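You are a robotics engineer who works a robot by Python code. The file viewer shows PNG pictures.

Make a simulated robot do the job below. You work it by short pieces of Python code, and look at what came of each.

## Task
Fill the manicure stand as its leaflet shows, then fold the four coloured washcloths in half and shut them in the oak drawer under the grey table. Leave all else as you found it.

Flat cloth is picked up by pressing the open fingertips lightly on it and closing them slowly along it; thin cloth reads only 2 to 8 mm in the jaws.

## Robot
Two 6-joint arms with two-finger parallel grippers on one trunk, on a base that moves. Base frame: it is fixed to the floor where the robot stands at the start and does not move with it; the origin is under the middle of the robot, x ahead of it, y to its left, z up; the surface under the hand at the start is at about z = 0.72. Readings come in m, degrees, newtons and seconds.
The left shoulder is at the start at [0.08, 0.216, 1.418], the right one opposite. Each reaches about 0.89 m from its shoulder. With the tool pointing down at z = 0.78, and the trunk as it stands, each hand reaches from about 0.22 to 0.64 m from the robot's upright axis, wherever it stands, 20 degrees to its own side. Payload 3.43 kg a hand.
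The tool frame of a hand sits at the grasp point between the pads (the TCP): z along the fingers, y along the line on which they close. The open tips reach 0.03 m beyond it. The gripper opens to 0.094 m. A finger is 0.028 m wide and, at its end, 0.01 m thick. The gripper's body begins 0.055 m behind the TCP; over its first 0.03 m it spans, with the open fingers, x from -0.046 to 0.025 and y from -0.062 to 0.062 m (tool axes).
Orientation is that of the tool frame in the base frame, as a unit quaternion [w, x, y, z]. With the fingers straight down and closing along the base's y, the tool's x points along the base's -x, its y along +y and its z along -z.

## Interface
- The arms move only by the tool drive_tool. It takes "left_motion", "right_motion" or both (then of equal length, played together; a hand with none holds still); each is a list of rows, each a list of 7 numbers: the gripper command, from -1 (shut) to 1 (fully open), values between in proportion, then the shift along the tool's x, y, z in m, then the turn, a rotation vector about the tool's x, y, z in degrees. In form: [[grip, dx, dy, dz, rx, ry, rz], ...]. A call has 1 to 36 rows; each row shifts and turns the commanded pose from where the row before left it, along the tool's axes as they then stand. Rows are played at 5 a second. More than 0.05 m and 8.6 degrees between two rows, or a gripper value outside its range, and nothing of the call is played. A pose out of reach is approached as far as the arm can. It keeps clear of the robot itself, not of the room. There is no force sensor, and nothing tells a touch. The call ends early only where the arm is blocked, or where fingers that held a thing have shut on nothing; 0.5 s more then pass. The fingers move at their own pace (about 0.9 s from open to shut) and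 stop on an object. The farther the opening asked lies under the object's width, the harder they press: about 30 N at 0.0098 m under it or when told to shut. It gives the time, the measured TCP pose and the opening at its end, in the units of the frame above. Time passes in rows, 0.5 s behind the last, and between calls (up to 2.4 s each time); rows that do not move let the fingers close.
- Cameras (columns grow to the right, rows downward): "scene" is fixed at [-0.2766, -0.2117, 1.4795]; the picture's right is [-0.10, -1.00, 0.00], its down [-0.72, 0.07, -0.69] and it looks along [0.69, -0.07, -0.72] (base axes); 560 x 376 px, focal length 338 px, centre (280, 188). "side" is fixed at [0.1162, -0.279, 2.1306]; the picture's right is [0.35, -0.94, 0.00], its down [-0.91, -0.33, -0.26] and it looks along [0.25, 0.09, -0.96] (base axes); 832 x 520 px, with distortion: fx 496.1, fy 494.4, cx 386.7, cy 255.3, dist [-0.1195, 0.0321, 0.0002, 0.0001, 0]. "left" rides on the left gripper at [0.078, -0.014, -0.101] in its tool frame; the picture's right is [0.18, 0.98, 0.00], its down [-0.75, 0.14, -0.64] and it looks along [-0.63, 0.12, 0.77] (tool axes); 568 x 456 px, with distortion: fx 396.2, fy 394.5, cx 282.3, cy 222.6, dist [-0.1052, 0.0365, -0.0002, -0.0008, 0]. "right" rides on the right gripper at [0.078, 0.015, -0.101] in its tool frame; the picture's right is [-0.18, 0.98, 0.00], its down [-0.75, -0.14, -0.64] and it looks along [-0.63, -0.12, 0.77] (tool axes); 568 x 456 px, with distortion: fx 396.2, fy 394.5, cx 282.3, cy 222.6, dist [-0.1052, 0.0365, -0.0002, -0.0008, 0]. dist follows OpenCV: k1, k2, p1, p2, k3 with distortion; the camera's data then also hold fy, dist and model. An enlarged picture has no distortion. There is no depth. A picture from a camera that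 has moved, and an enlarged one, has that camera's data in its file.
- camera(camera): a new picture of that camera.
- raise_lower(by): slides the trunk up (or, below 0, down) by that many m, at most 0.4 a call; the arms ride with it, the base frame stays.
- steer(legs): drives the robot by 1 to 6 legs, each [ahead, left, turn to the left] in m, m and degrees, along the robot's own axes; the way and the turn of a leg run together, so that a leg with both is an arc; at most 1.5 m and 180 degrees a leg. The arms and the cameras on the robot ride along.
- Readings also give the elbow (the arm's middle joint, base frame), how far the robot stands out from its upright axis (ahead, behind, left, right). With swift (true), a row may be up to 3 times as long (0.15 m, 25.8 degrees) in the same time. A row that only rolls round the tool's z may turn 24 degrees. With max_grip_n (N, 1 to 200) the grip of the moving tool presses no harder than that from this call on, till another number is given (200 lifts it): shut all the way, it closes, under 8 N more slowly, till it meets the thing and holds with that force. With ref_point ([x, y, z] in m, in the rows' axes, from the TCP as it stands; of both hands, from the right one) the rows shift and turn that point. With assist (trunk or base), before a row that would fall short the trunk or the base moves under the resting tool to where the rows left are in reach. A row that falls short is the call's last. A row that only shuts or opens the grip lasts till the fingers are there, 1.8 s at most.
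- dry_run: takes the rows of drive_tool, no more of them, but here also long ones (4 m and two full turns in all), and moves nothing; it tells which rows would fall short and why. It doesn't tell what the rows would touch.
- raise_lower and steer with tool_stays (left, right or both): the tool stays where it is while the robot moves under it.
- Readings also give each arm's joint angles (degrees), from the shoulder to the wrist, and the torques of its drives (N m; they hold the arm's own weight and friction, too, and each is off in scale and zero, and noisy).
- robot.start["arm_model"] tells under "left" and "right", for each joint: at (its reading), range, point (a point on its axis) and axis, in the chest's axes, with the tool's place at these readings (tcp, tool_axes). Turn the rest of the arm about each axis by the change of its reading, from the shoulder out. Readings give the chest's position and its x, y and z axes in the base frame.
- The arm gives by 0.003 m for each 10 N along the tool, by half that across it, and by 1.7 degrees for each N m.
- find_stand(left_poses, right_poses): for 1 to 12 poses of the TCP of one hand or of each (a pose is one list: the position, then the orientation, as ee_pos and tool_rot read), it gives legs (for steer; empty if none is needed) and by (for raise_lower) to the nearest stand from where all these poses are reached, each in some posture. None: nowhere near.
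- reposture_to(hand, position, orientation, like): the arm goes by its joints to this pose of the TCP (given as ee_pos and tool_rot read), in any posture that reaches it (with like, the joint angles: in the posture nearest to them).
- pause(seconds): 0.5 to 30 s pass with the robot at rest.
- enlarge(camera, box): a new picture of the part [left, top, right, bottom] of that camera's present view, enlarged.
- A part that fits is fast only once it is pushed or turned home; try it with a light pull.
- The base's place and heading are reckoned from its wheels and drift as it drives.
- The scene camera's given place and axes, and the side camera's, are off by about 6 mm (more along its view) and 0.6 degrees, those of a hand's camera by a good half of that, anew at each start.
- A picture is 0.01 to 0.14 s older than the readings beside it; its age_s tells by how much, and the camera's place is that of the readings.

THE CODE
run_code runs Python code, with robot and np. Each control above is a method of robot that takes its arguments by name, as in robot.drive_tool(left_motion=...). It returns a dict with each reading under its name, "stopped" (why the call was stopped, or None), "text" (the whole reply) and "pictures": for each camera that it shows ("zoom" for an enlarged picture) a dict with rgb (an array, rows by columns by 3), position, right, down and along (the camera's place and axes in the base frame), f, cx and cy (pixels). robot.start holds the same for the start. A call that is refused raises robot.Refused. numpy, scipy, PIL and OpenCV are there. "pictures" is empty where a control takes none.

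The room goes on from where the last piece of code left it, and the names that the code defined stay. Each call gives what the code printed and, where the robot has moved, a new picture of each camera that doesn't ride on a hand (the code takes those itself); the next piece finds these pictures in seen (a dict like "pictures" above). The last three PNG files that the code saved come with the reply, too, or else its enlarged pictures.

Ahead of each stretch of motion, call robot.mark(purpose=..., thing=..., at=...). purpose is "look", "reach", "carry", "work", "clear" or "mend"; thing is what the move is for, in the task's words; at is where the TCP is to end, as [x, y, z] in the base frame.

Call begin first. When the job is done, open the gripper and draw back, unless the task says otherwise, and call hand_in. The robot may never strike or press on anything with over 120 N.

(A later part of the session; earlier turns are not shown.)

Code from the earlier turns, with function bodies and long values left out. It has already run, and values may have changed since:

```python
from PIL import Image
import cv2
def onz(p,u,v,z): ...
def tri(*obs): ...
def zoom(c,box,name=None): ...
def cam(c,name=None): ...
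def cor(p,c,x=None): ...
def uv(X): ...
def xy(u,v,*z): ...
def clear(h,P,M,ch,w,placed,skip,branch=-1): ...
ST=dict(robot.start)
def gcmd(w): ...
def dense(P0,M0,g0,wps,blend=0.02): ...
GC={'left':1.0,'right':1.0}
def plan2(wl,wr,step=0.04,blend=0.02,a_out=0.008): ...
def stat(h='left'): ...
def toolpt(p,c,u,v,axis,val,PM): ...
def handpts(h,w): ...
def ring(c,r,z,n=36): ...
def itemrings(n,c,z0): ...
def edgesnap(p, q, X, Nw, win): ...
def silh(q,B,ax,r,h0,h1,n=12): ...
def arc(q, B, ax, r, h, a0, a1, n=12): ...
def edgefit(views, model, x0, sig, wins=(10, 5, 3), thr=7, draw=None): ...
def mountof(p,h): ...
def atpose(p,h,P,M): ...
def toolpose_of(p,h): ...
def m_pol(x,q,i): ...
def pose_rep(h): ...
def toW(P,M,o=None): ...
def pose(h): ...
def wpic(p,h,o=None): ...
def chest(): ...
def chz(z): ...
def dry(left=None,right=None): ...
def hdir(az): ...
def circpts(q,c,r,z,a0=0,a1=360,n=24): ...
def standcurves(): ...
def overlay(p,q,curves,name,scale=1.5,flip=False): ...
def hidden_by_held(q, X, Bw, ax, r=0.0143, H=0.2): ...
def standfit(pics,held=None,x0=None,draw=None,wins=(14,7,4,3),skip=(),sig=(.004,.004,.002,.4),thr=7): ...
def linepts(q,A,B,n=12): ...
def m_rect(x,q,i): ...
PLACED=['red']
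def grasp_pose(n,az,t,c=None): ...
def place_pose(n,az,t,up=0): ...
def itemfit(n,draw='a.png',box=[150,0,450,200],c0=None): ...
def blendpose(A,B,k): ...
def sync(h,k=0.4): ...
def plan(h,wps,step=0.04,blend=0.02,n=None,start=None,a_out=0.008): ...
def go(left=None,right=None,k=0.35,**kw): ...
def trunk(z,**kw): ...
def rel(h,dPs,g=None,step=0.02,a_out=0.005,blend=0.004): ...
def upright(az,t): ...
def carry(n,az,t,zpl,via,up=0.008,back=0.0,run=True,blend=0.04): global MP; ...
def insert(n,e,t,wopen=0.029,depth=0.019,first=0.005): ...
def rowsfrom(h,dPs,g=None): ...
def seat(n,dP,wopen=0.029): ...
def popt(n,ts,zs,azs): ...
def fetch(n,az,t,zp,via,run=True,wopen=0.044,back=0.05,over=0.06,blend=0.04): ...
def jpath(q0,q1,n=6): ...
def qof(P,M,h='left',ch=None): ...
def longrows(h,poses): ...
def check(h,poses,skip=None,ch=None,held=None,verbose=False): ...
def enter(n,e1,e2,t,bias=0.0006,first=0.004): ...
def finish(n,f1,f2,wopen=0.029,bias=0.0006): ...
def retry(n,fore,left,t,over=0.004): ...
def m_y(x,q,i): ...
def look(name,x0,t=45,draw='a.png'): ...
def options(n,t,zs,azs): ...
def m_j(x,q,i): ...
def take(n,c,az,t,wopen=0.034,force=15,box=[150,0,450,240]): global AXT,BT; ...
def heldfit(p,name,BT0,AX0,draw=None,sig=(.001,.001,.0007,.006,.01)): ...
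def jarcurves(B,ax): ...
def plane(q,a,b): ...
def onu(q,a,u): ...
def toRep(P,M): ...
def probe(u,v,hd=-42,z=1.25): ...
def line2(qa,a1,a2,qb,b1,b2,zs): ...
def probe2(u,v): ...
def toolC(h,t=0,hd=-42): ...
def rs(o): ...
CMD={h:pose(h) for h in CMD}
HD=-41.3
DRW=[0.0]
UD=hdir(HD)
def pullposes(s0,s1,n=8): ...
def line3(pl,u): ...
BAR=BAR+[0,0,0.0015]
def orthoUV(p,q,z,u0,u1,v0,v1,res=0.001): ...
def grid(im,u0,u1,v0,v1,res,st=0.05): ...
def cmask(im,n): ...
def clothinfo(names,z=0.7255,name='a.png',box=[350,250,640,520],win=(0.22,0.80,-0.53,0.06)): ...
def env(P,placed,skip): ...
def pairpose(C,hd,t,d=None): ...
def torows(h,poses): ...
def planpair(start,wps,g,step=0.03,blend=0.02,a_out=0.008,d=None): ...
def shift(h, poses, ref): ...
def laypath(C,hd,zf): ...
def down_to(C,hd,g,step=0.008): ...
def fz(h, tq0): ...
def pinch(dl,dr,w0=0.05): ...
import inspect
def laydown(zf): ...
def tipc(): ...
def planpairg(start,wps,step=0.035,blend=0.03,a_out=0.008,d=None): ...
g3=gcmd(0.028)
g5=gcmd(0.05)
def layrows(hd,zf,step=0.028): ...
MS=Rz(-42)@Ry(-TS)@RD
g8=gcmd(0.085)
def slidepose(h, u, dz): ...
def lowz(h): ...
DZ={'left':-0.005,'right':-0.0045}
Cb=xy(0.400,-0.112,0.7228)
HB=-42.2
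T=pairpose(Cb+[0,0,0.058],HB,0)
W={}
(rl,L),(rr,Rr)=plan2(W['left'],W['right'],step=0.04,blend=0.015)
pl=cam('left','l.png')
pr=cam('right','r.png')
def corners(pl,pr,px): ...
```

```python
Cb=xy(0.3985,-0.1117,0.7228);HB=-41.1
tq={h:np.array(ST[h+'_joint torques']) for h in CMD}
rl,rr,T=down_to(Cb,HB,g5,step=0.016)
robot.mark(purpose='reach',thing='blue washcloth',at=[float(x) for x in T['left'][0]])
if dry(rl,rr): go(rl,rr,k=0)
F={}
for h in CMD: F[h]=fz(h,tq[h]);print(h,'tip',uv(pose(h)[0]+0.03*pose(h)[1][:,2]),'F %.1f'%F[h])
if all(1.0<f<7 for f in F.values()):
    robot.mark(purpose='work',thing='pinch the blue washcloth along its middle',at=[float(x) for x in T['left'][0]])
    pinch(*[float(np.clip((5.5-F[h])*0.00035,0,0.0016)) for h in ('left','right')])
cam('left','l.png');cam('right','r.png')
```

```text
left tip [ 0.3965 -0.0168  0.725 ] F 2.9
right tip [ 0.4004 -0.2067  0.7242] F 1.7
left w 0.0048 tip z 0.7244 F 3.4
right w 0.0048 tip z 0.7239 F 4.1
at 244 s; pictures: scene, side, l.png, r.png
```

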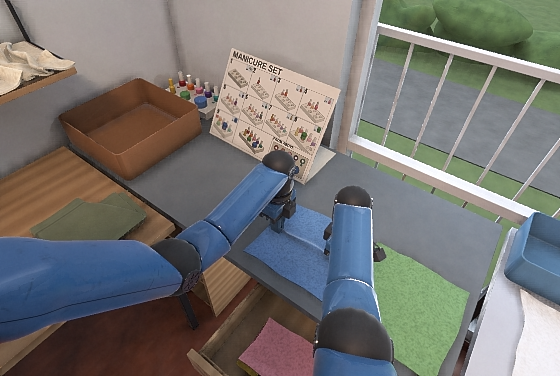

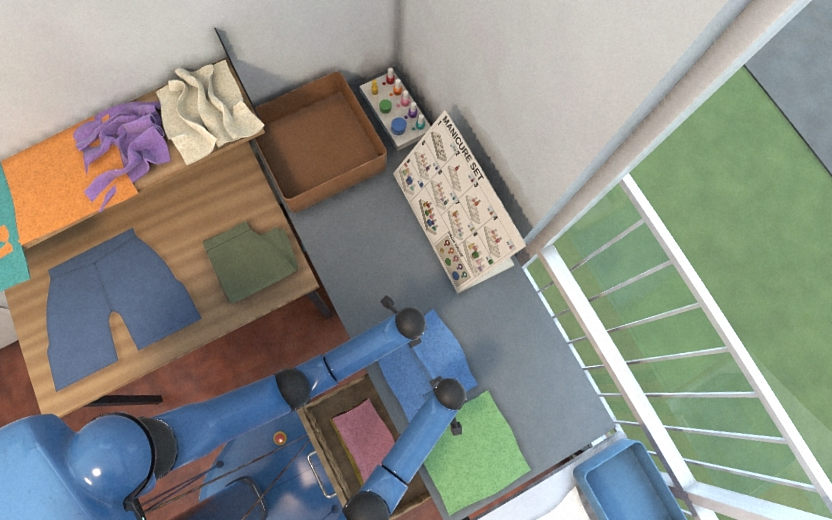

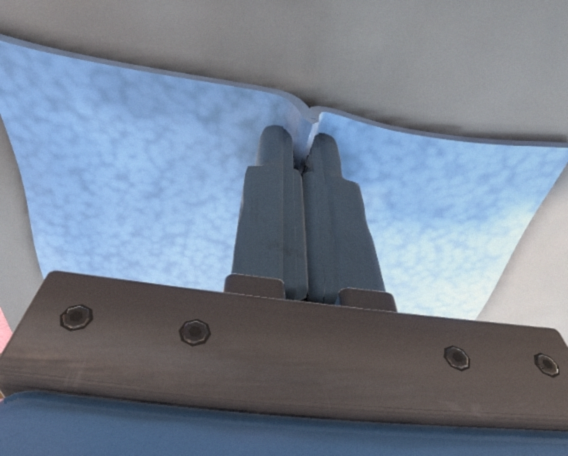

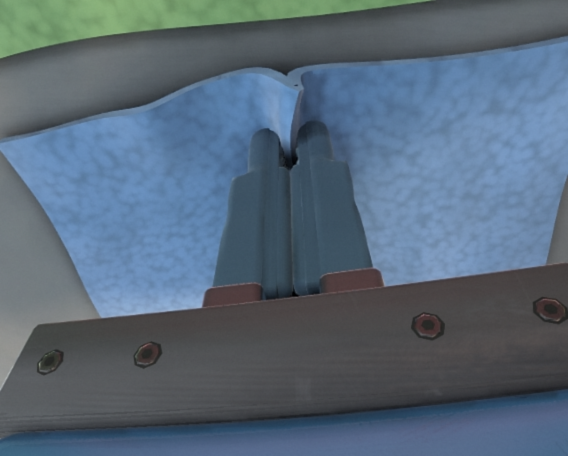

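```python
def laypath(C,hd,zf):
    u,v=uv(C)[:2]
    return [(xy(u-0.005,v,0.80),hd,10),(xy(u-0.05,v+(-0.25-v)*0.15,0.855),(hd+HD)/2,27),(xy(0.25,-0.25,0.85),HD,29)]
def laydown(zf): return [(xy(0.184,-0.25,zf+0.088),HD,15),(xy(0.108,-0.25,zf+0.013),HD,8)]
def layrows(hd,zf,step=0.028):
    C0=tipc()
    wp=laypath(C0,hd,zf)+[(xy(0.227,-0.25,0.80),HD,24),(xy(0.225,-0.25,zf+0.124),HD,18)]+laydown(zf)
    L,Rr=planpair((C0,hd,0),wp,-1,step=step)
    check('left',L,'cloth');check('right',Rr,'cloth')
    return L,Rr,longrows('left',L),longrows('right',Rr)
L,Rr,rl,rr=layrows(HB,0.620)
robot.mark(purpose='carry',thing='blue washcloth, folded in half, into the oak drawer',at=[float(x) for x in L[-1][0]])
if dry(rl,rr): go(rl,rr,k=0)
stat('left');stat('right')
cam('left','l.png');cam('right','r.png');zd=zoom('side',[290,370,470,520],'b.png')
```

```text
left 24 rows {'hand': (0.018, 'panel', 23), 'arm': (0.056, 'panel', 23), 'jm': (12, 3), 'held': (9,)} Dmax 0.611 end q [-29. -16.   0. 108.  -4. -85. -61.]
   chest margin 0.058 row 0
right 24 rows {'hand': (0.018, 'panel', 23), 'arm': (0.057, 'panel', 23), 'jm': (14, 11), 'held': (9,)} Dmax 0.662 end q [-28. -16.   0. 108.  -4. -85. -62.]
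   chest margin 0.058 row 0
left P [-0.0284 -0.1822  0.6633] uv [ 0.1008 -0.1544  0.6633] tilt 8.31 az -131.53 ylevel 8.31 w 0.0044 q [-29.2, -16.6, 0.0, 108.6, -4.1, -84.9, -61.0] chest [-0.3254, -0.0229, 1.2496] base [-0.328, -0.0259, -42.9] t 249.5
right P [-0.153  -0.3269  0.664 ] uv [ 0.105  -0.3453  0.664 ] tilt 8.29 az 48.65 ylevel -8.28 w 0.0044 q [-28.3, -16.6, 0.0, 108.8, -4.1, -85.0, -61.5] chest [-0.3254, -0.0229, 1.2496] base [-0.328, -0.0259, -42.9] t 249.5
at 249 s; pictures: scene, side, l.png, r.png, b.png
```

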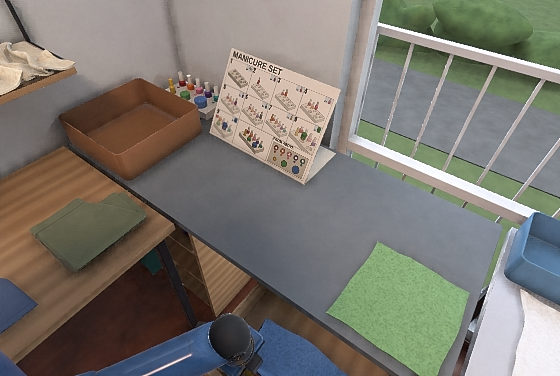

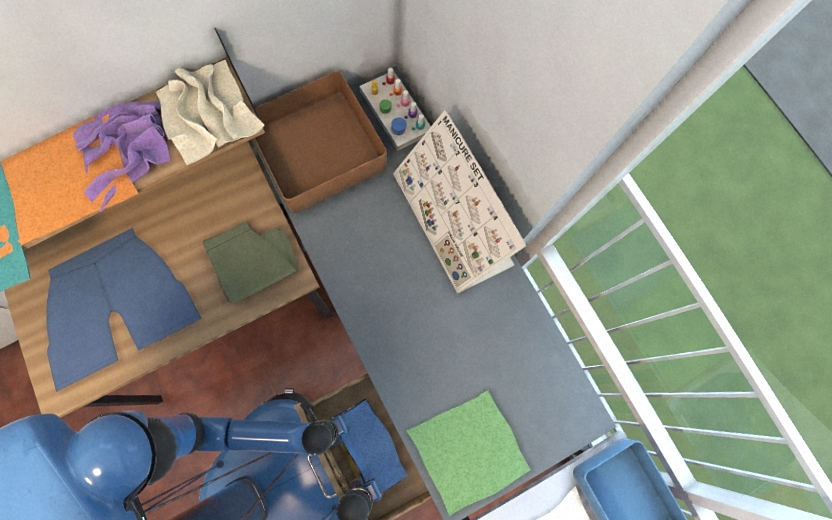

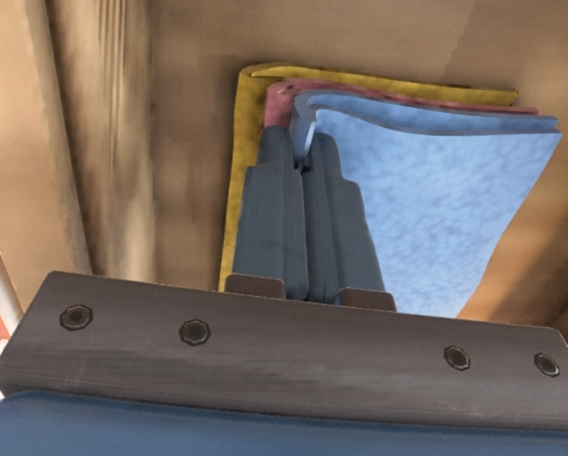

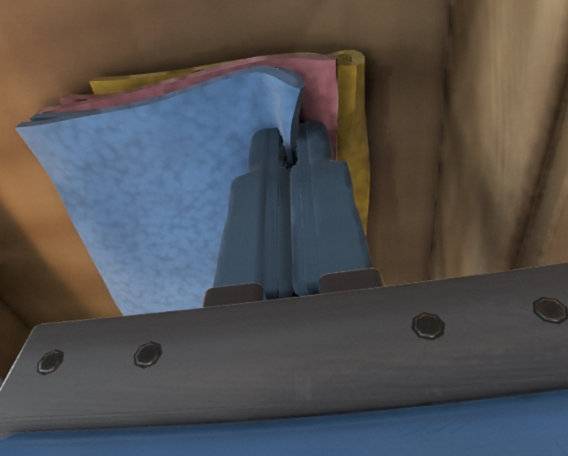

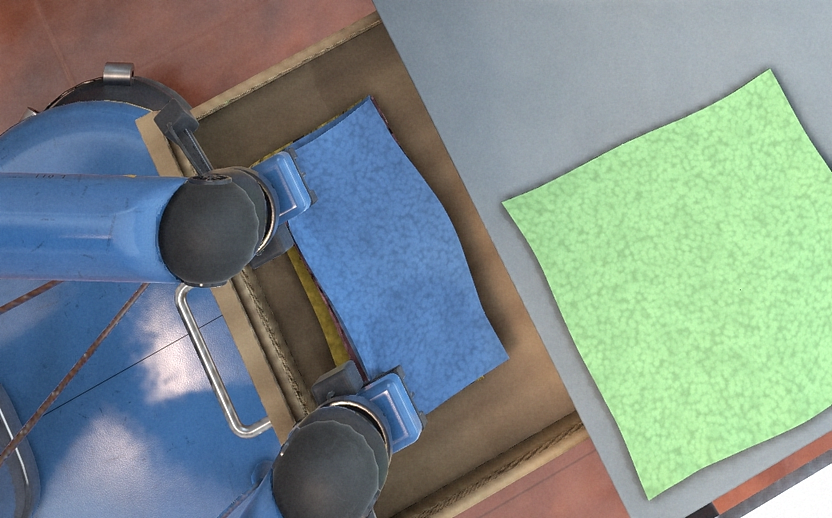

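```python
CI=clothinfo(['green'])
Cg=xy(0.401,-0.376,0.7228);HG=-43.3
Cs=tipc()
gs=dict(GC);GC['left']=GC['right']=g3
L,Rr=planpairg((Cs,HD,8),[(xy(0.114,-0.25,0.675),HD,10,g3),(xy(0.19,-0.27,0.778),HD,18,g5),(xy(0.30,-0.33,0.803),HG,12,g5),(Cg+[0,0,0.06],HG,0,g5)])
GC.update(gs)
check('left',L,None);check('right',Rr,None)
rl=[[g3,0,0,0,0,0,0]]+longrows('left',L);rr=[[g3,0,0,0,0,0,0]]+longrows('right',Rr)
if dry(rl,rr):
    robot.mark(purpose='clear',thing='blue washcloth',at=[float(x) for x in L[3][0]])
    go(rl[:1],rr[:1],k=0)
    robot.mark(purpose='reach',thing='green washcloth',at=[float(x) for x in L[-1][0]])
    go(rl[1:],rr[1:])
stat('left');stat('right')
pl=cam('left','l.png');pr=cam('right','r.png');zd=zoom('side',[290,370,470,520],'b.png')
```

```text
green centre 0.3984 -0.3761 area 0.0607  u 0.276..0.523 (0.247) v -0.499..-0.255 (0.244) ang -1.2 -2.5
left 15 rows {'hand': (0.02, 'panel', 0), 'arm': (0.064, 'panel', 0), 'jm': (8, 8), 'held': (9,)} Dmax 0.648 end q [-25.  46.   0.  50.   0. -96. -67.]
   chest margin 0.058 row 6
right 15 rows {'hand': (0.022, 'panel', 0), 'arm': (0.065, 'panel', 0), 'jm': (6, 10), 'held': (9,)} Dmax 0.590 end q [   1.   33.    0.   73.   -0. -106.  -89.]
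   chest margin 0.058 row 7
left P [ 0.111  -0.4777  0.8127] uv [ 0.4021 -0.2807  0.8127] tilt 0.11 az -133.51 ylevel -0.11 w 0.049 q [-24.7, 45.2, 0.0, 50.9, 0.0, -96.2, -67.4] chest [-0.3249, -0.0232, 1.2496] base [-0.328, -0.0258, -42.9] t 253.8
right P [-0.0191 -0.6162  0.8143] uv [ 0.3981 -0.4707  0.8143] tilt 0.47 az 46.64 ylevel 0.07 w 0.0493 q [1.0, 32.6, 0.0, 73.9, -0.4, -106.6, -89.1] chest [-0.3249, -0.0232, 1.2496] base [-0.328, -0.0258, -42.9] t 253.8
at 254 s; pictures: scene, side, l.png, r.png, b.png
```

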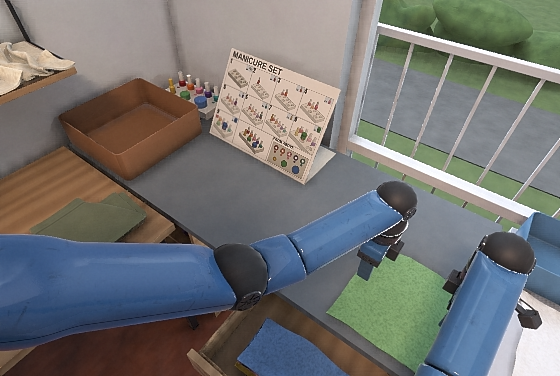

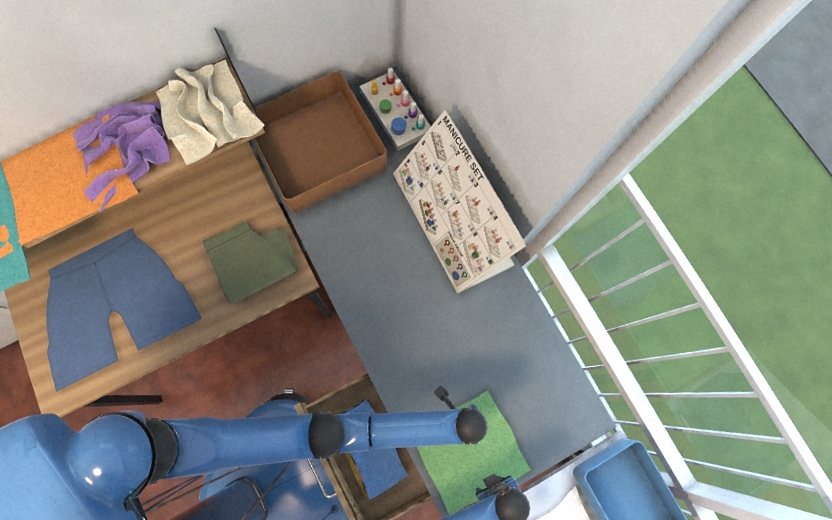

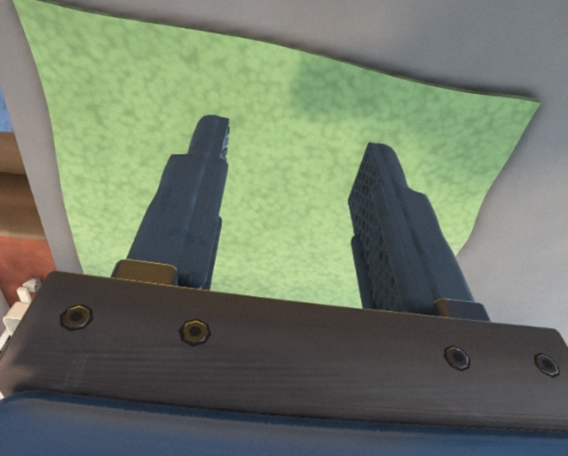

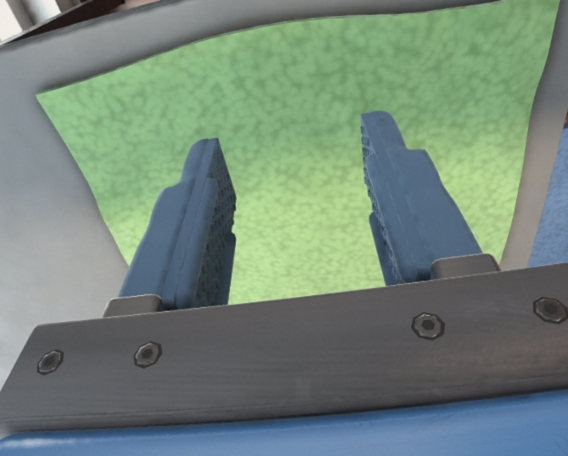

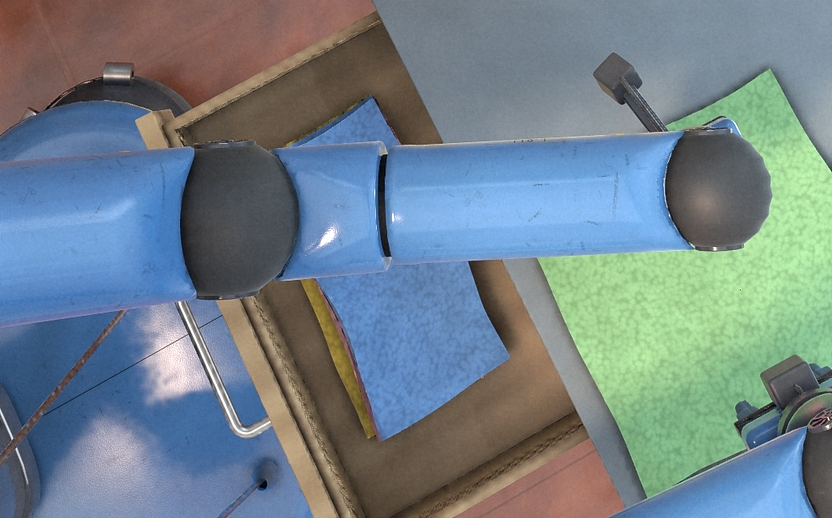

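```python
c,a1,a2=corners(pl,pr,[(14,-4),(540,102),(36,95),(560,-7)])
```

```text
[[ 0.2737 -0.2494]
 [ 0.5257 -0.2582]
 [ 0.5234 -0.5016]
 [ 0.2736 -0.4967]] centre [ 0.3991 -0.3765] ang -0.27 -1.56
at 254 s; pictures: none, as the robot has not moved
```

```python
Cg=xy(0.399,-0.3765,0.7228);HG=-42.9
tq={h:np.array(ST[h+'_joint torques']) for h in CMD}
rl,rr,T=down_to(Cg,HG,g5,step=0.016)
robot.mark(purpose='reach',thing='green washcloth',at=[float(x) for x in T['left'][0]])
if dry(rl,rr): go(rl,rr,k=0)
F={}
for h in CMD: F[h]=fz(h,tq[h]);print(h,'tip',uv(pose(h)[0]+0.03*pose(h)[1][:,2]),'F %.1f'%F[h])
if all(0.8<f<7 for f in F.values()):
    robot.mark(purpose='work',thing='pinch the green washcloth along its middle',at=[float(x) for x in T['left'][0]])
    pinch(*[float(np.clip((5.5-F[h])*0.00035,0,0.0016)) for h in ('left','right')])
cam('left','l.png');cam('right','r.png')
```

```text
left tip [ 0.4004 -0.2823  0.7248] F 4.9
right tip [ 0.3976 -0.4717  0.7244] F 2.1
left w 0.0048 tip z 0.7246 F 5.1
right w 0.0048 tip z 0.7240 F 4.5
at 260 s; pictures: scene, side, l.png, r.png
```

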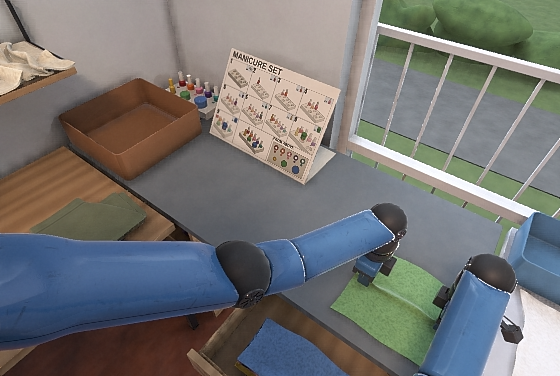

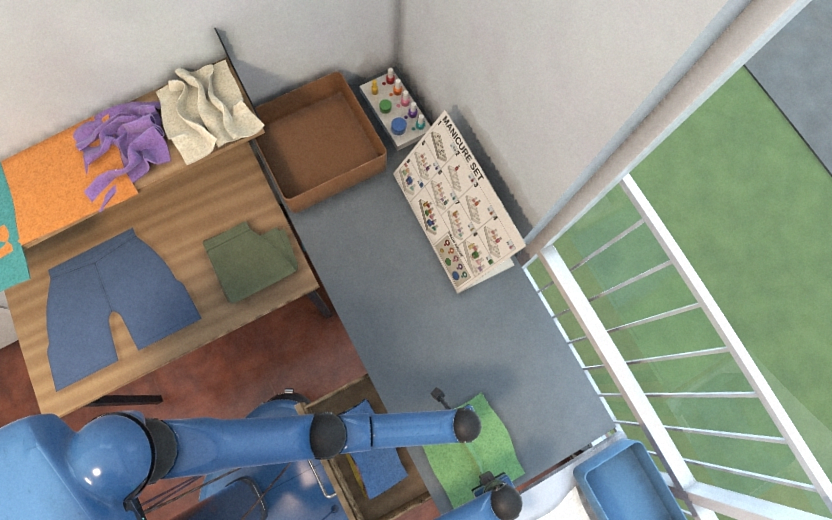

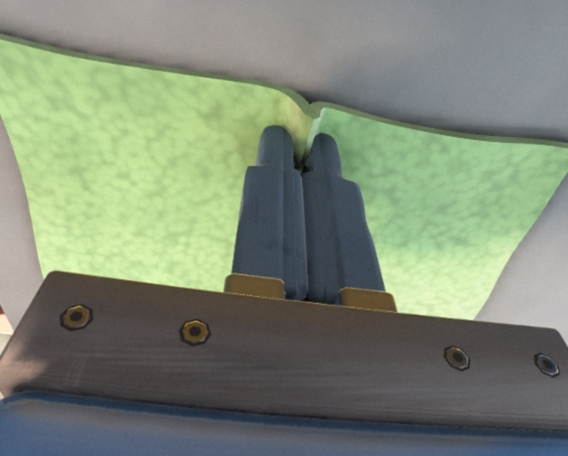

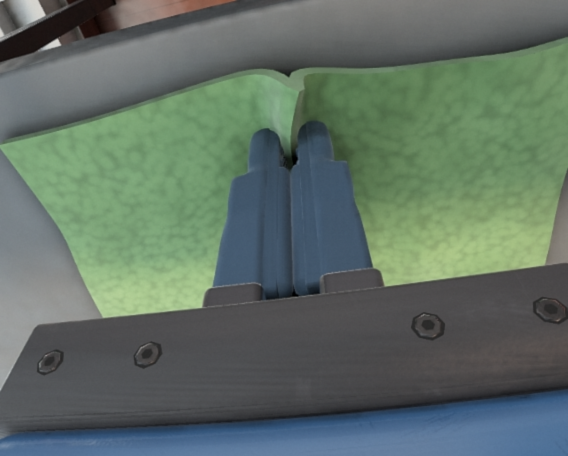

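```python
L,Rr,rl,rr=layrows(HG,0.628)
robot.mark(purpose='carry',thing='green washcloth, folded in half, into the oak drawer',at=[float(x) for x in L[-1][0]])
if dry(rl,rr): go(rl,rr,k=0)
stat('left');stat('right')
cam('left','l.png');cam('right','r.png');zd=zoom('side',[290,370,470,520],'b.png')
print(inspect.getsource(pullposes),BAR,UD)
```

```text
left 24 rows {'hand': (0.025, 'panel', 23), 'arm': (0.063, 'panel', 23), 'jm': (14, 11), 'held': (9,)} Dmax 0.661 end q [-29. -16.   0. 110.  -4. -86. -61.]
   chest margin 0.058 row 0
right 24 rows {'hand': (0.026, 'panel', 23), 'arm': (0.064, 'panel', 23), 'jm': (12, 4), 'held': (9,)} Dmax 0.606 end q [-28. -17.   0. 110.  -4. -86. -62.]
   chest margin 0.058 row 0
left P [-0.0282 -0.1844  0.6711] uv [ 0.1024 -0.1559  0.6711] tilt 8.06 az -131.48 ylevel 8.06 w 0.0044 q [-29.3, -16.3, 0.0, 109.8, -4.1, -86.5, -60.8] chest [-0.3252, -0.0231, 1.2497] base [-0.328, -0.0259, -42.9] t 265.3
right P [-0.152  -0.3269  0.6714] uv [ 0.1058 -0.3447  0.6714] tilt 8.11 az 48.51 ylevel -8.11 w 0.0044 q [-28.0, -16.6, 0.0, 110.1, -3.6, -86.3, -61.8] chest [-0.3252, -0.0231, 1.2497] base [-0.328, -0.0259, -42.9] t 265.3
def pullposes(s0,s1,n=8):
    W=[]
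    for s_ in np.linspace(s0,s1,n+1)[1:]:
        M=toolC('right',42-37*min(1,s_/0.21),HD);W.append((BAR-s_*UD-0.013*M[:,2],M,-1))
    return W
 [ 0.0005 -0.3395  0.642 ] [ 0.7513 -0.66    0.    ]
at 265 s; pictures: scene, side, l.png, r.png, b.png
```

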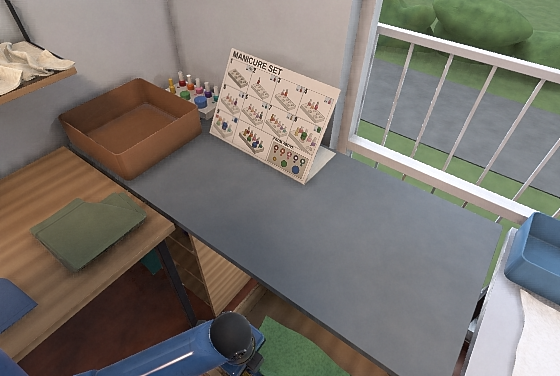

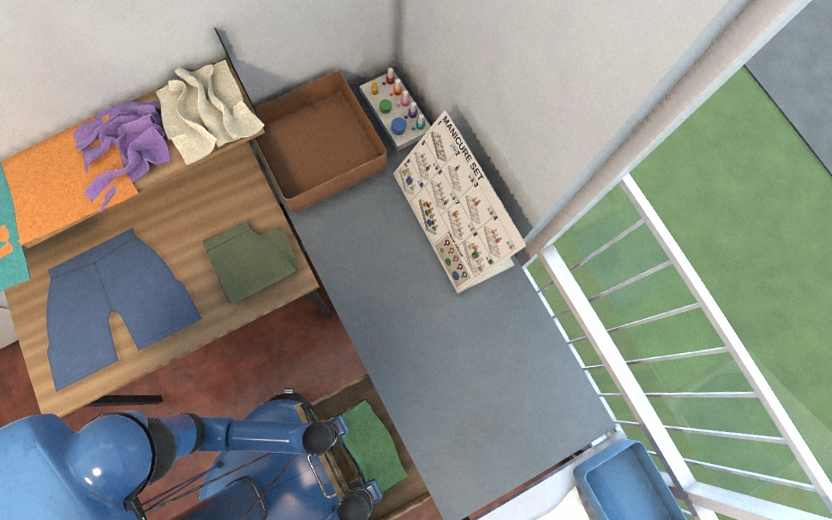

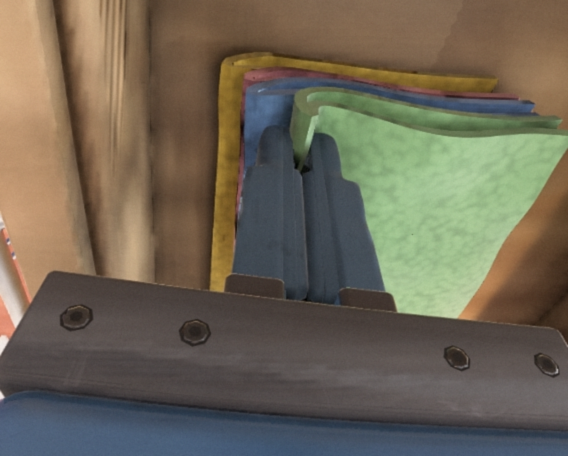

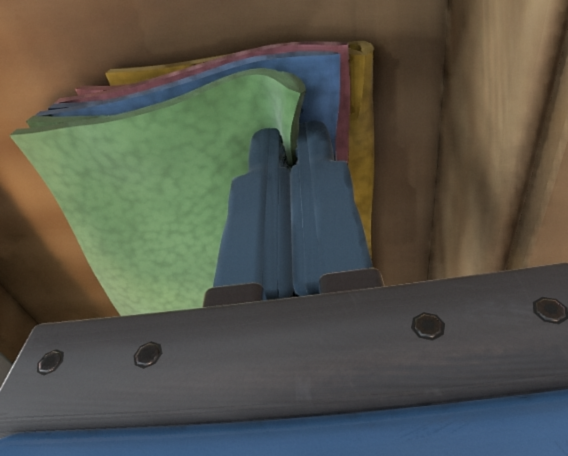

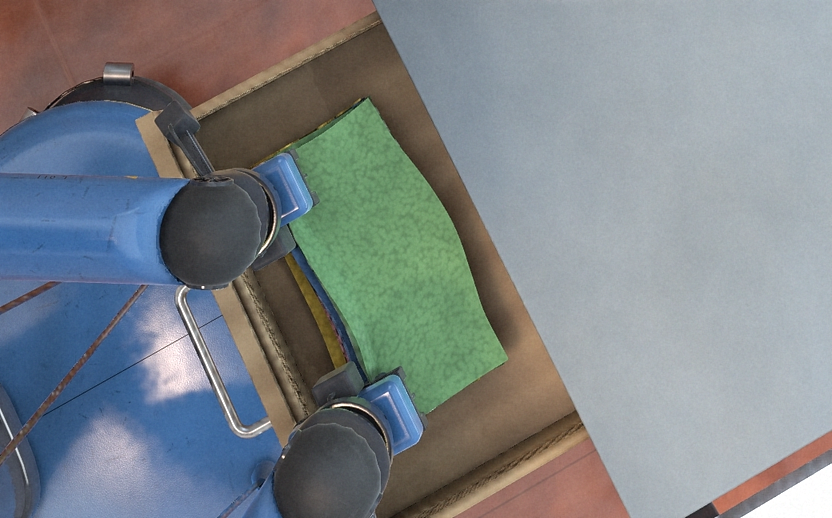

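```python
q=cor(zd,'side')
print('bar seen',[uv(onz(q,*p_,0.642)).round(4) for p_ in [(181,300),(207,360),(233,420)]],'model',uv(BAR-0.237*UD))
S0=0.237
Pg,Mg,_=pullposes(S0,S0,1)[0];print(uv(Pg))
gs=dict(GC);GC['left']=GC['right']=g3
Pl,Ml=CMD['left'];Pr,Mr=CMD['right'];gb=gcmd(0.03)
Wr=[(Pr+[0,0,0.085],Mr,g3),(Pg+[0,0,0.105]+0.01*UD,toolC('right',6,HD),gb),(Pg-0.05*Mg[:,2],Mg,gb),(Pg-0.035*Mg[:,2],Mg,gb)]
Wl=[(Pl+[0,0,0.085],Ml,g3),(xy(0.12,0.0,0.81),toolC('left',18,HD),gcmd(0.06))]
(rl,L),(rr,Rr)=plan2(Wl,Wr,step=0.035,blend=0.025)
GC.update(gs)
check('left',L,None);check('right',Rr,None)
print('hand gap',min(np.linalg.norm((handpts('left',0.085)@a[1].T+a[0])[:,None]-(handpts('right',0.085)@b[1].T+b[0])[None],axis=2).min() for a,b in zip(L,Rr)))
rl=[[g3,0,0,0,0,0,0]]+rl;rr=[[g3,0,0,0,0,0,0]]+rr
print(len(rl),dry(rl,rr))
for P,M,g in Rr: print(uv(P).round(3))
```

```text
bar seen [array([-0.0103, -0.195 ,  0.642 ]), array([-0.0109, -0.2484,  0.642 ]), array([-0.0115, -0.301 ,  0.642 ])] model [-0.0095 -0.2549  0.642 ]
[-0.0106 -0.2549  0.655 ]
left 12 rows {'hand': (0.02, 'panel', 0), 'arm': (0.07, 'panel', 0), 'jm': (10, 10), 'held': (9,)} Dmax 0.447 end q [  9. -21.   0. 137.   3. -98. -98.]
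   chest margin 0.039 row 11
right 12 rows {'hand': (0.006, 'panel', 10), 'arm': (0.072, 'panel', 0), 'jm': (10, 6), 'held': (9,)} Dmax 0.445 end q [-61. -19.   0. 115.  -4. -94. -29.]
   chest margin 0.105 row 2
hand gap 0.09185701108900528
13 True
[ 0.105 -0.345  0.68 ]
[ 0.105 -0.345  0.701]
[ 0.105 -0.345  0.733]
[ 0.095 -0.336  0.754]
[ 0.07  -0.316  0.757]
[ 0.045 -0.294  0.758]
[ 0.019 -0.272  0.759]
[-0.001 -0.257  0.749]
[-0.009 -0.255  0.726]
[-0.013 -0.255  0.706]
[-0.013 -0.255  0.694]
[-0.014 -0.255  0.69 ]
at 265 s; pictures: scene, side
```

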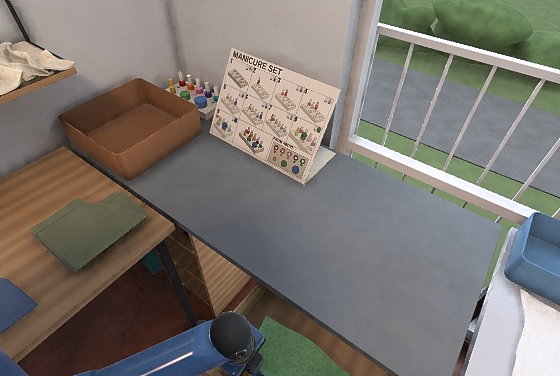

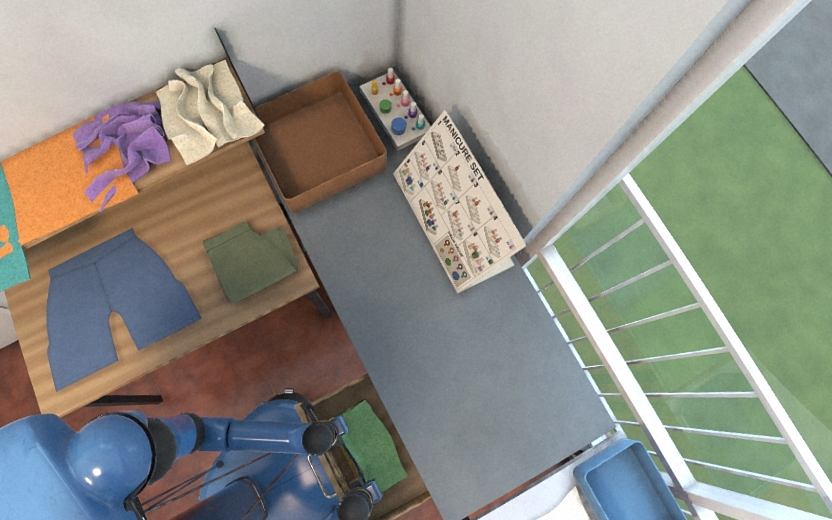

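```python
S0=0.238;DRW[0]=S0;Pg,Mg,_=pullposes(S0,S0,1)[0]
gs=dict(GC);GC['left']=GC['right']=g3
gb=g3
Wr=[(Pr+[0,0,0.08],Mr,g3),(Pg+[0,0,0.10]+0.002*UD,toolC('right',6,HD),gb),(Pg-0.05*Mg[:,2],Mg,gb),(Pg-0.033*Mg[:,2],Mg,gb)]
Wl=[(Pl+[0,0,0.085],Ml,g3),(xy(0.16,-0.01,0.82),toolC('left',18,HD),gcmd(0.07))]
(rl,L),(rr,Rr)=plan2(Wl,Wr,step=0.032,blend=0.025)
GC.update(gs)
check('left',L,None);check('right',Rr,None)
rl=[[g3,0,0,0,0,0,0]]+rl;rr=[[g3,0,0,0,0,0,0]]+rr
if dry(rl,rr):
    robot.mark(purpose='clear',thing='green washcloth',at=[float(x) for x in Pr])
    go(rl[:1],rr[:1],k=0)
    robot.mark(purpose='reach',thing='handle of the oak drawer',at=[float(x) for x in Pg])
    go(rl[1:],rr[1:])
stat('left');stat('right')
pr=cam('right','r.png');zd=zoom('side',[290,370,470,520],'b.png')
vv=np.array([-UD[1],UD[0],0]);bar=np.array([BAR-S0*UD+t*vv for t in np.linspace(-0.055,0.055,40)])
overlay(pr,wpic(pr,'right'),[bar],'r.png')
```

```text
left 12 rows {'hand': (0.021, 'panel', 0), 'arm': (0.071, 'panel', 0), 'jm': (13, 4), 'held': (9,)} Dmax 0.447 end q [   5.  -13.    0.  133.    2. -102.  -94.]
   chest margin 0.051 row 11
right 12 rows {'hand': (0.007, 'panel', 11), 'arm': (0.073, 'panel', 0), 'jm': (11, 7), 'held': (9,)} Dmax 0.444 end q [-62. -19.   0. 115.  -4. -94. -29.]
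   chest margin 0.106 row 2
left P [ 0.1116 -0.1145  0.8196] uv [ 0.1596 -0.0104  0.8196] tilt 17.78 az -131.40 ylevel 17.78 w 0.069 q [4.9, -13.2, 0.0, 133.2, 1.5, -102.3, -94.4] chest [-0.3251, -0.0232, 1.2496] base [-0.328, -0.0258, -42.9] t 269.0
right P [-0.1808 -0.1798  0.6878] uv [-0.014  -0.2546  0.6878] tilt 5.09 az 48.44 ylevel -5.09 w 0.0286 q [-61.7, -18.5, 0.0, 114.8, -4.6, -94.0, -28.5] chest [-0.3251, -0.0232, 1.2496] base [-0.328, -0.0258, -42.9] t 269.0
at 269 s; pictures: scene, side, b.png, r.png
```

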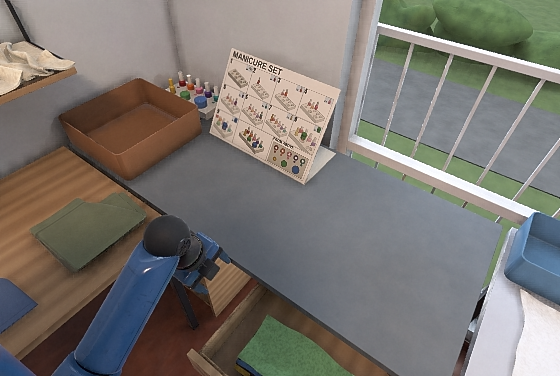

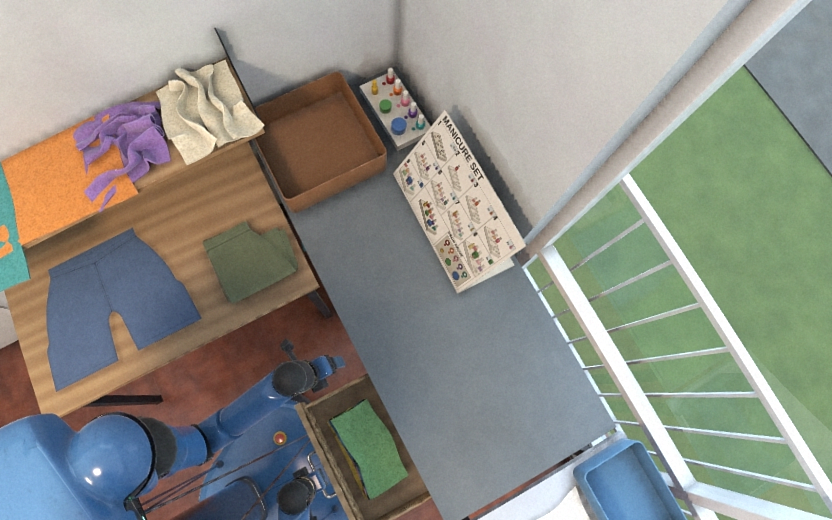

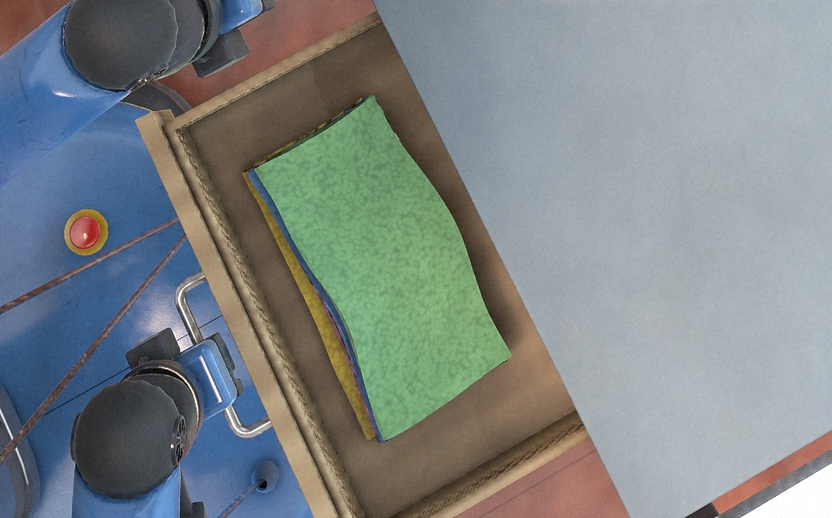

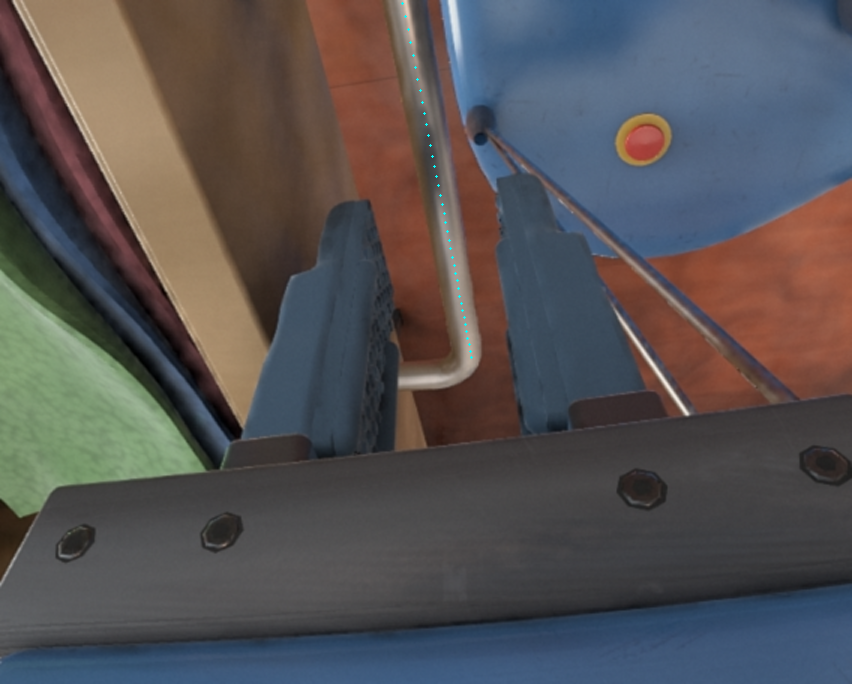

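```python
zs=zoom('scene',[200,290,360,376],'a.png')
def pushposes(s0,s1,n=24):
    W=[]
    for s_ in np.linspace(s0,s1,n+1)[1:]:
        M=toolC('right',42-37*min(1,max(s_,0)/0.21),HD);W.append((BAR-s_*UD-0.013*M[:,2],M,-1))
    return W
for P,M,g in pushposes(S0,0.0,8):
    DRW[0]=float((BAR-(P+0.013*M[:,2]))@UD);c=clear('right',P,M,chest(),0.016,PLACED,None);print(round(DRW[0],3),round(c['hand'],3),c['kh'],round(c['arm'],3),c['ka'],round(c['jm']))
DRW[0]=S0
```

```text
0.208 0.01 panel 0.05 panel 27
0.178 0.01 panel 0.055 panel 31
0.149 0.01 panel 0.061 panel 35
0.119 0.01 panel 0.066 panel 39
0.089 0.009 panel 0.072 panel 44
0.06 0.008 panel 0.077 panel 50
0.03 0.008 panel 0.083 panel 55
0.0 0.008 panel 0.071 table 59
at 269 s; pictures: a.png
```

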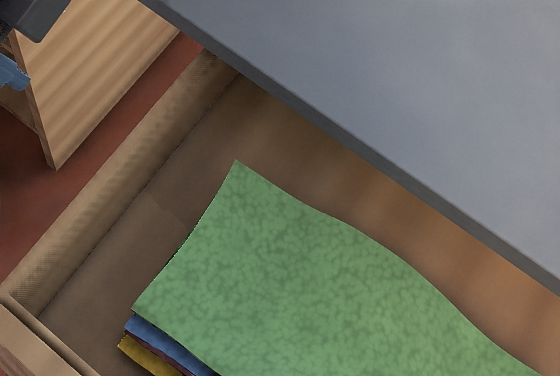

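```python
qs=cor(zs,'scene');qd=cor(zd,'side')
hs=[]
for a,b in [((237,160),(375,96)),((132,309),(256,169))]:
    X,e=tri((qs,*a),(qd,*b));print(uv(X),e);hs.append(X[2])
assert max(hs)<0.665
rr,Rr=plan('right',[(Pg,Mg,gb)],step=0.014,a_out=0.005)
robot.mark(purpose='reach',thing='handle of the oak drawer',at=[float(x) for x in Pg])
go(None,rr+[[-1,0,0,0,0,0,0]],k=0,max_grip_n=20)
stat('right');pr=cam('right','r.png')
```

```text
[ 0.2146 -0.1214  0.6511] [0.0009, 0.0009]
[ 0.0946 -0.1277  0.6534] [0.001, 0.001]
right P [-0.1781 -0.1814  0.6553] uv [-0.0109 -0.254   0.6553] tilt 4.72 az 48.90 ylevel -4.72 w 0.0099 q [-60.7, -17.9, 0.0, 108.5, -4.1, -88.2, -29.5] chest [-0.3251, -0.023, 1.2496] base [-0.328, -0.0258, -42.9] t 271.5
at 271 s; pictures: scene, side, r.png
```

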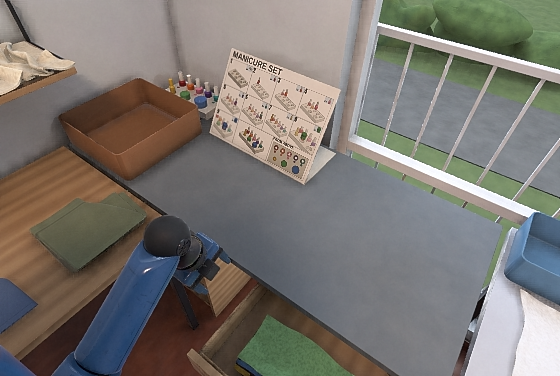

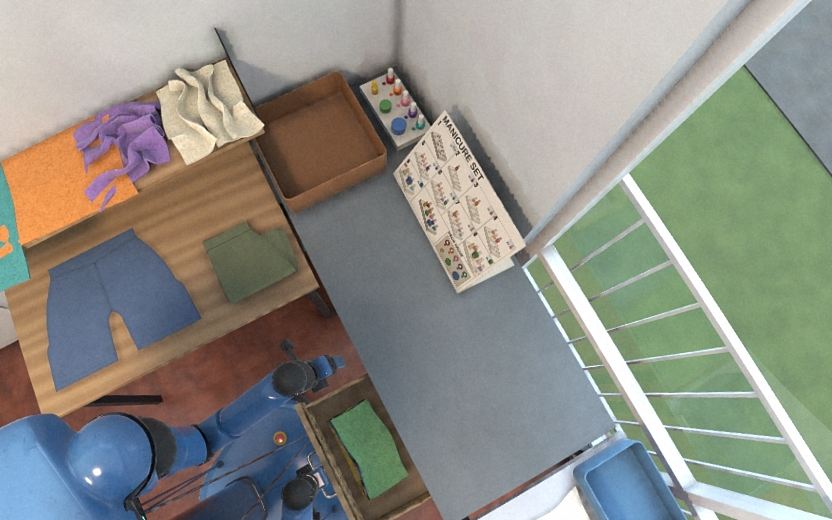

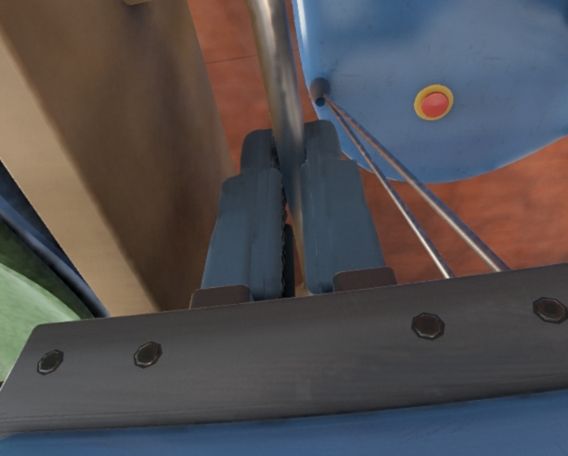

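```python
rr,Rr=plan('right',pushposes(S0,-0.002,12),step=0.02,blend=0.004,a_out=0.003)
print(len(rr))
robot.mark(purpose='work',thing='shut the oak drawer',at=[float(x) for x in Rr[-1][0]])
if dry(None,rr): go(None,rr,k=0)
stat('right');P,M=pose('right');print('s',(BAR-(P+0.013*M[:,2]))@UD,ST['right_joint torques'])
pr=cam('right','r.png');zs=zoom('scene',[200,240,440,376],'a.png');zd=zoom('side',[320,370,500,520],'b.png')
```

```text
16
right P [-0.0066 -0.334   0.6513] uv [ 0.2186 -0.2526  0.6513] tilt 41.43 az 49.04 ylevel -41.43 w 0.0099 q [-42.3, -5.6, 0.0, 87.7, -33.3, -53.9, -34.7] chest [-0.326, -0.0225, 1.2496] base [-0.3281, -0.0257, -42.9] t 274.9
s 0.0003255748920578543 [1.43, 12.07, -0.15, 11.22, -1.39, 1.92, 0.04]
at 275 s; pictures: scene, side, r.png, a.png, b.png
```

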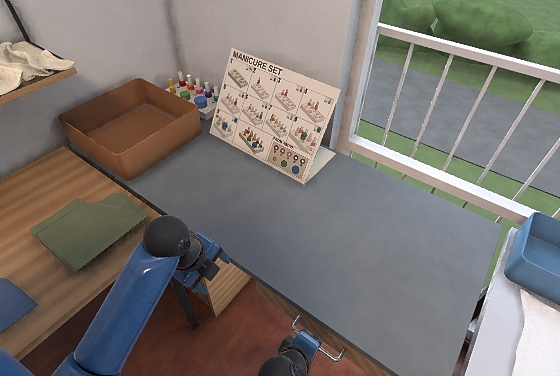

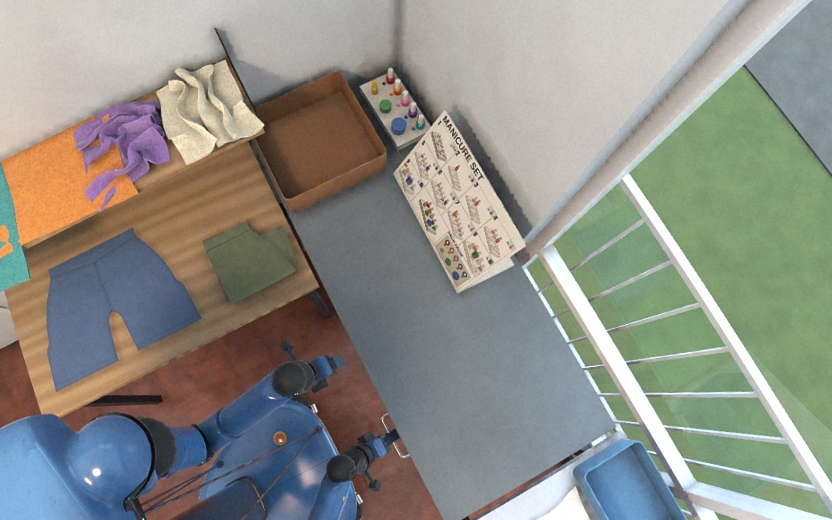

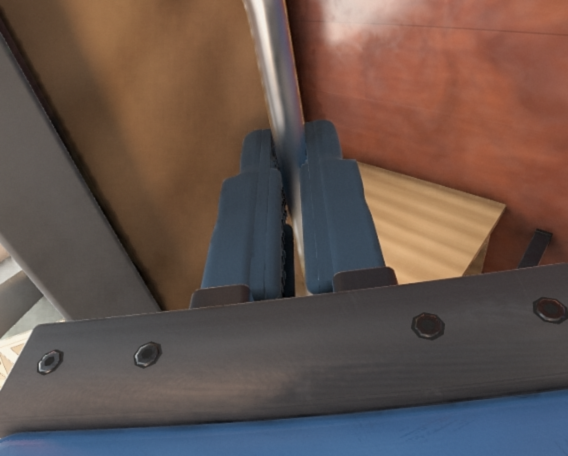

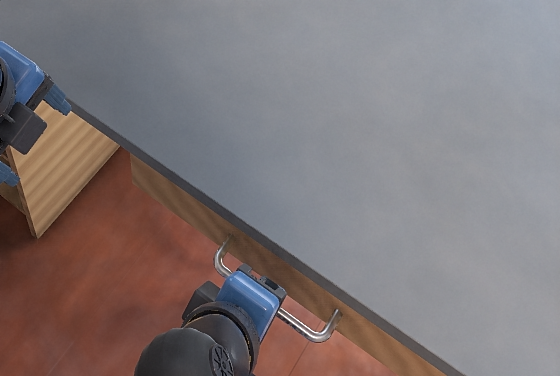

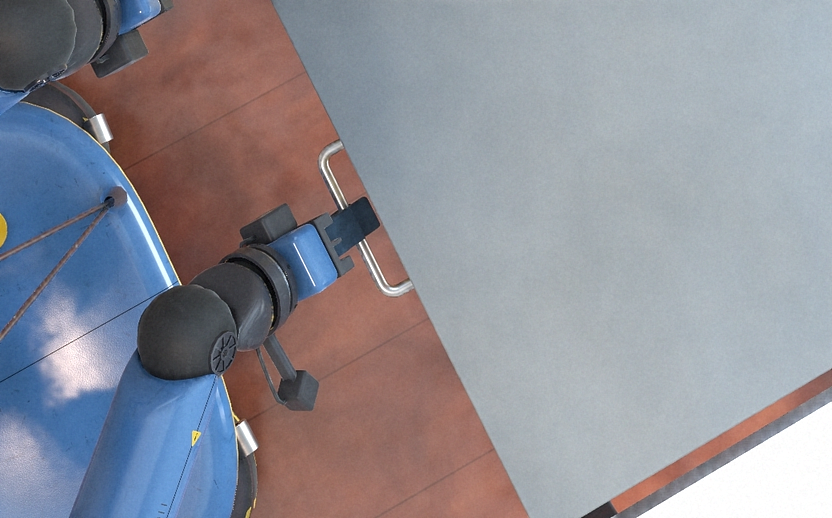

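```python
q=cor(zd,'side');print('bar',[uv(onz(q,*p_,0.642)).round(4) for p_ in [(326,168),(378,277)]])
P0=robot.start['pictures']
def cmp(c,box,k):
    a=np.asarray(P0[c]['rgb']).astype(np.uint8)[box[1]:box[3],box[0]:box[2]];b=np.asarray(seen[c]['rgb']).astype(np.uint8)[box[1]:box[3],box[0]:box[2]]
    r=lambda x:cv2.resize(x,None,fx=k,fy=k,interpolation=cv2.INTER_CUBIC)
    return np.hstack([r(a),r(b),r(((a.astype(int)+b)//2).astype(np.uint8))])
Image.fromarray(cmp('scene',[245,270,375,376],4)).save('a.png');Image.fromarray(cmp('side',[365,400,430,470],8)).save('b.png')
```

```text
bar [array([ 0.2278, -0.1981,  0.642 ]), array([ 0.2263, -0.2986,  0.642 ])]
at 275 s; pictures: a.png, b.png
```

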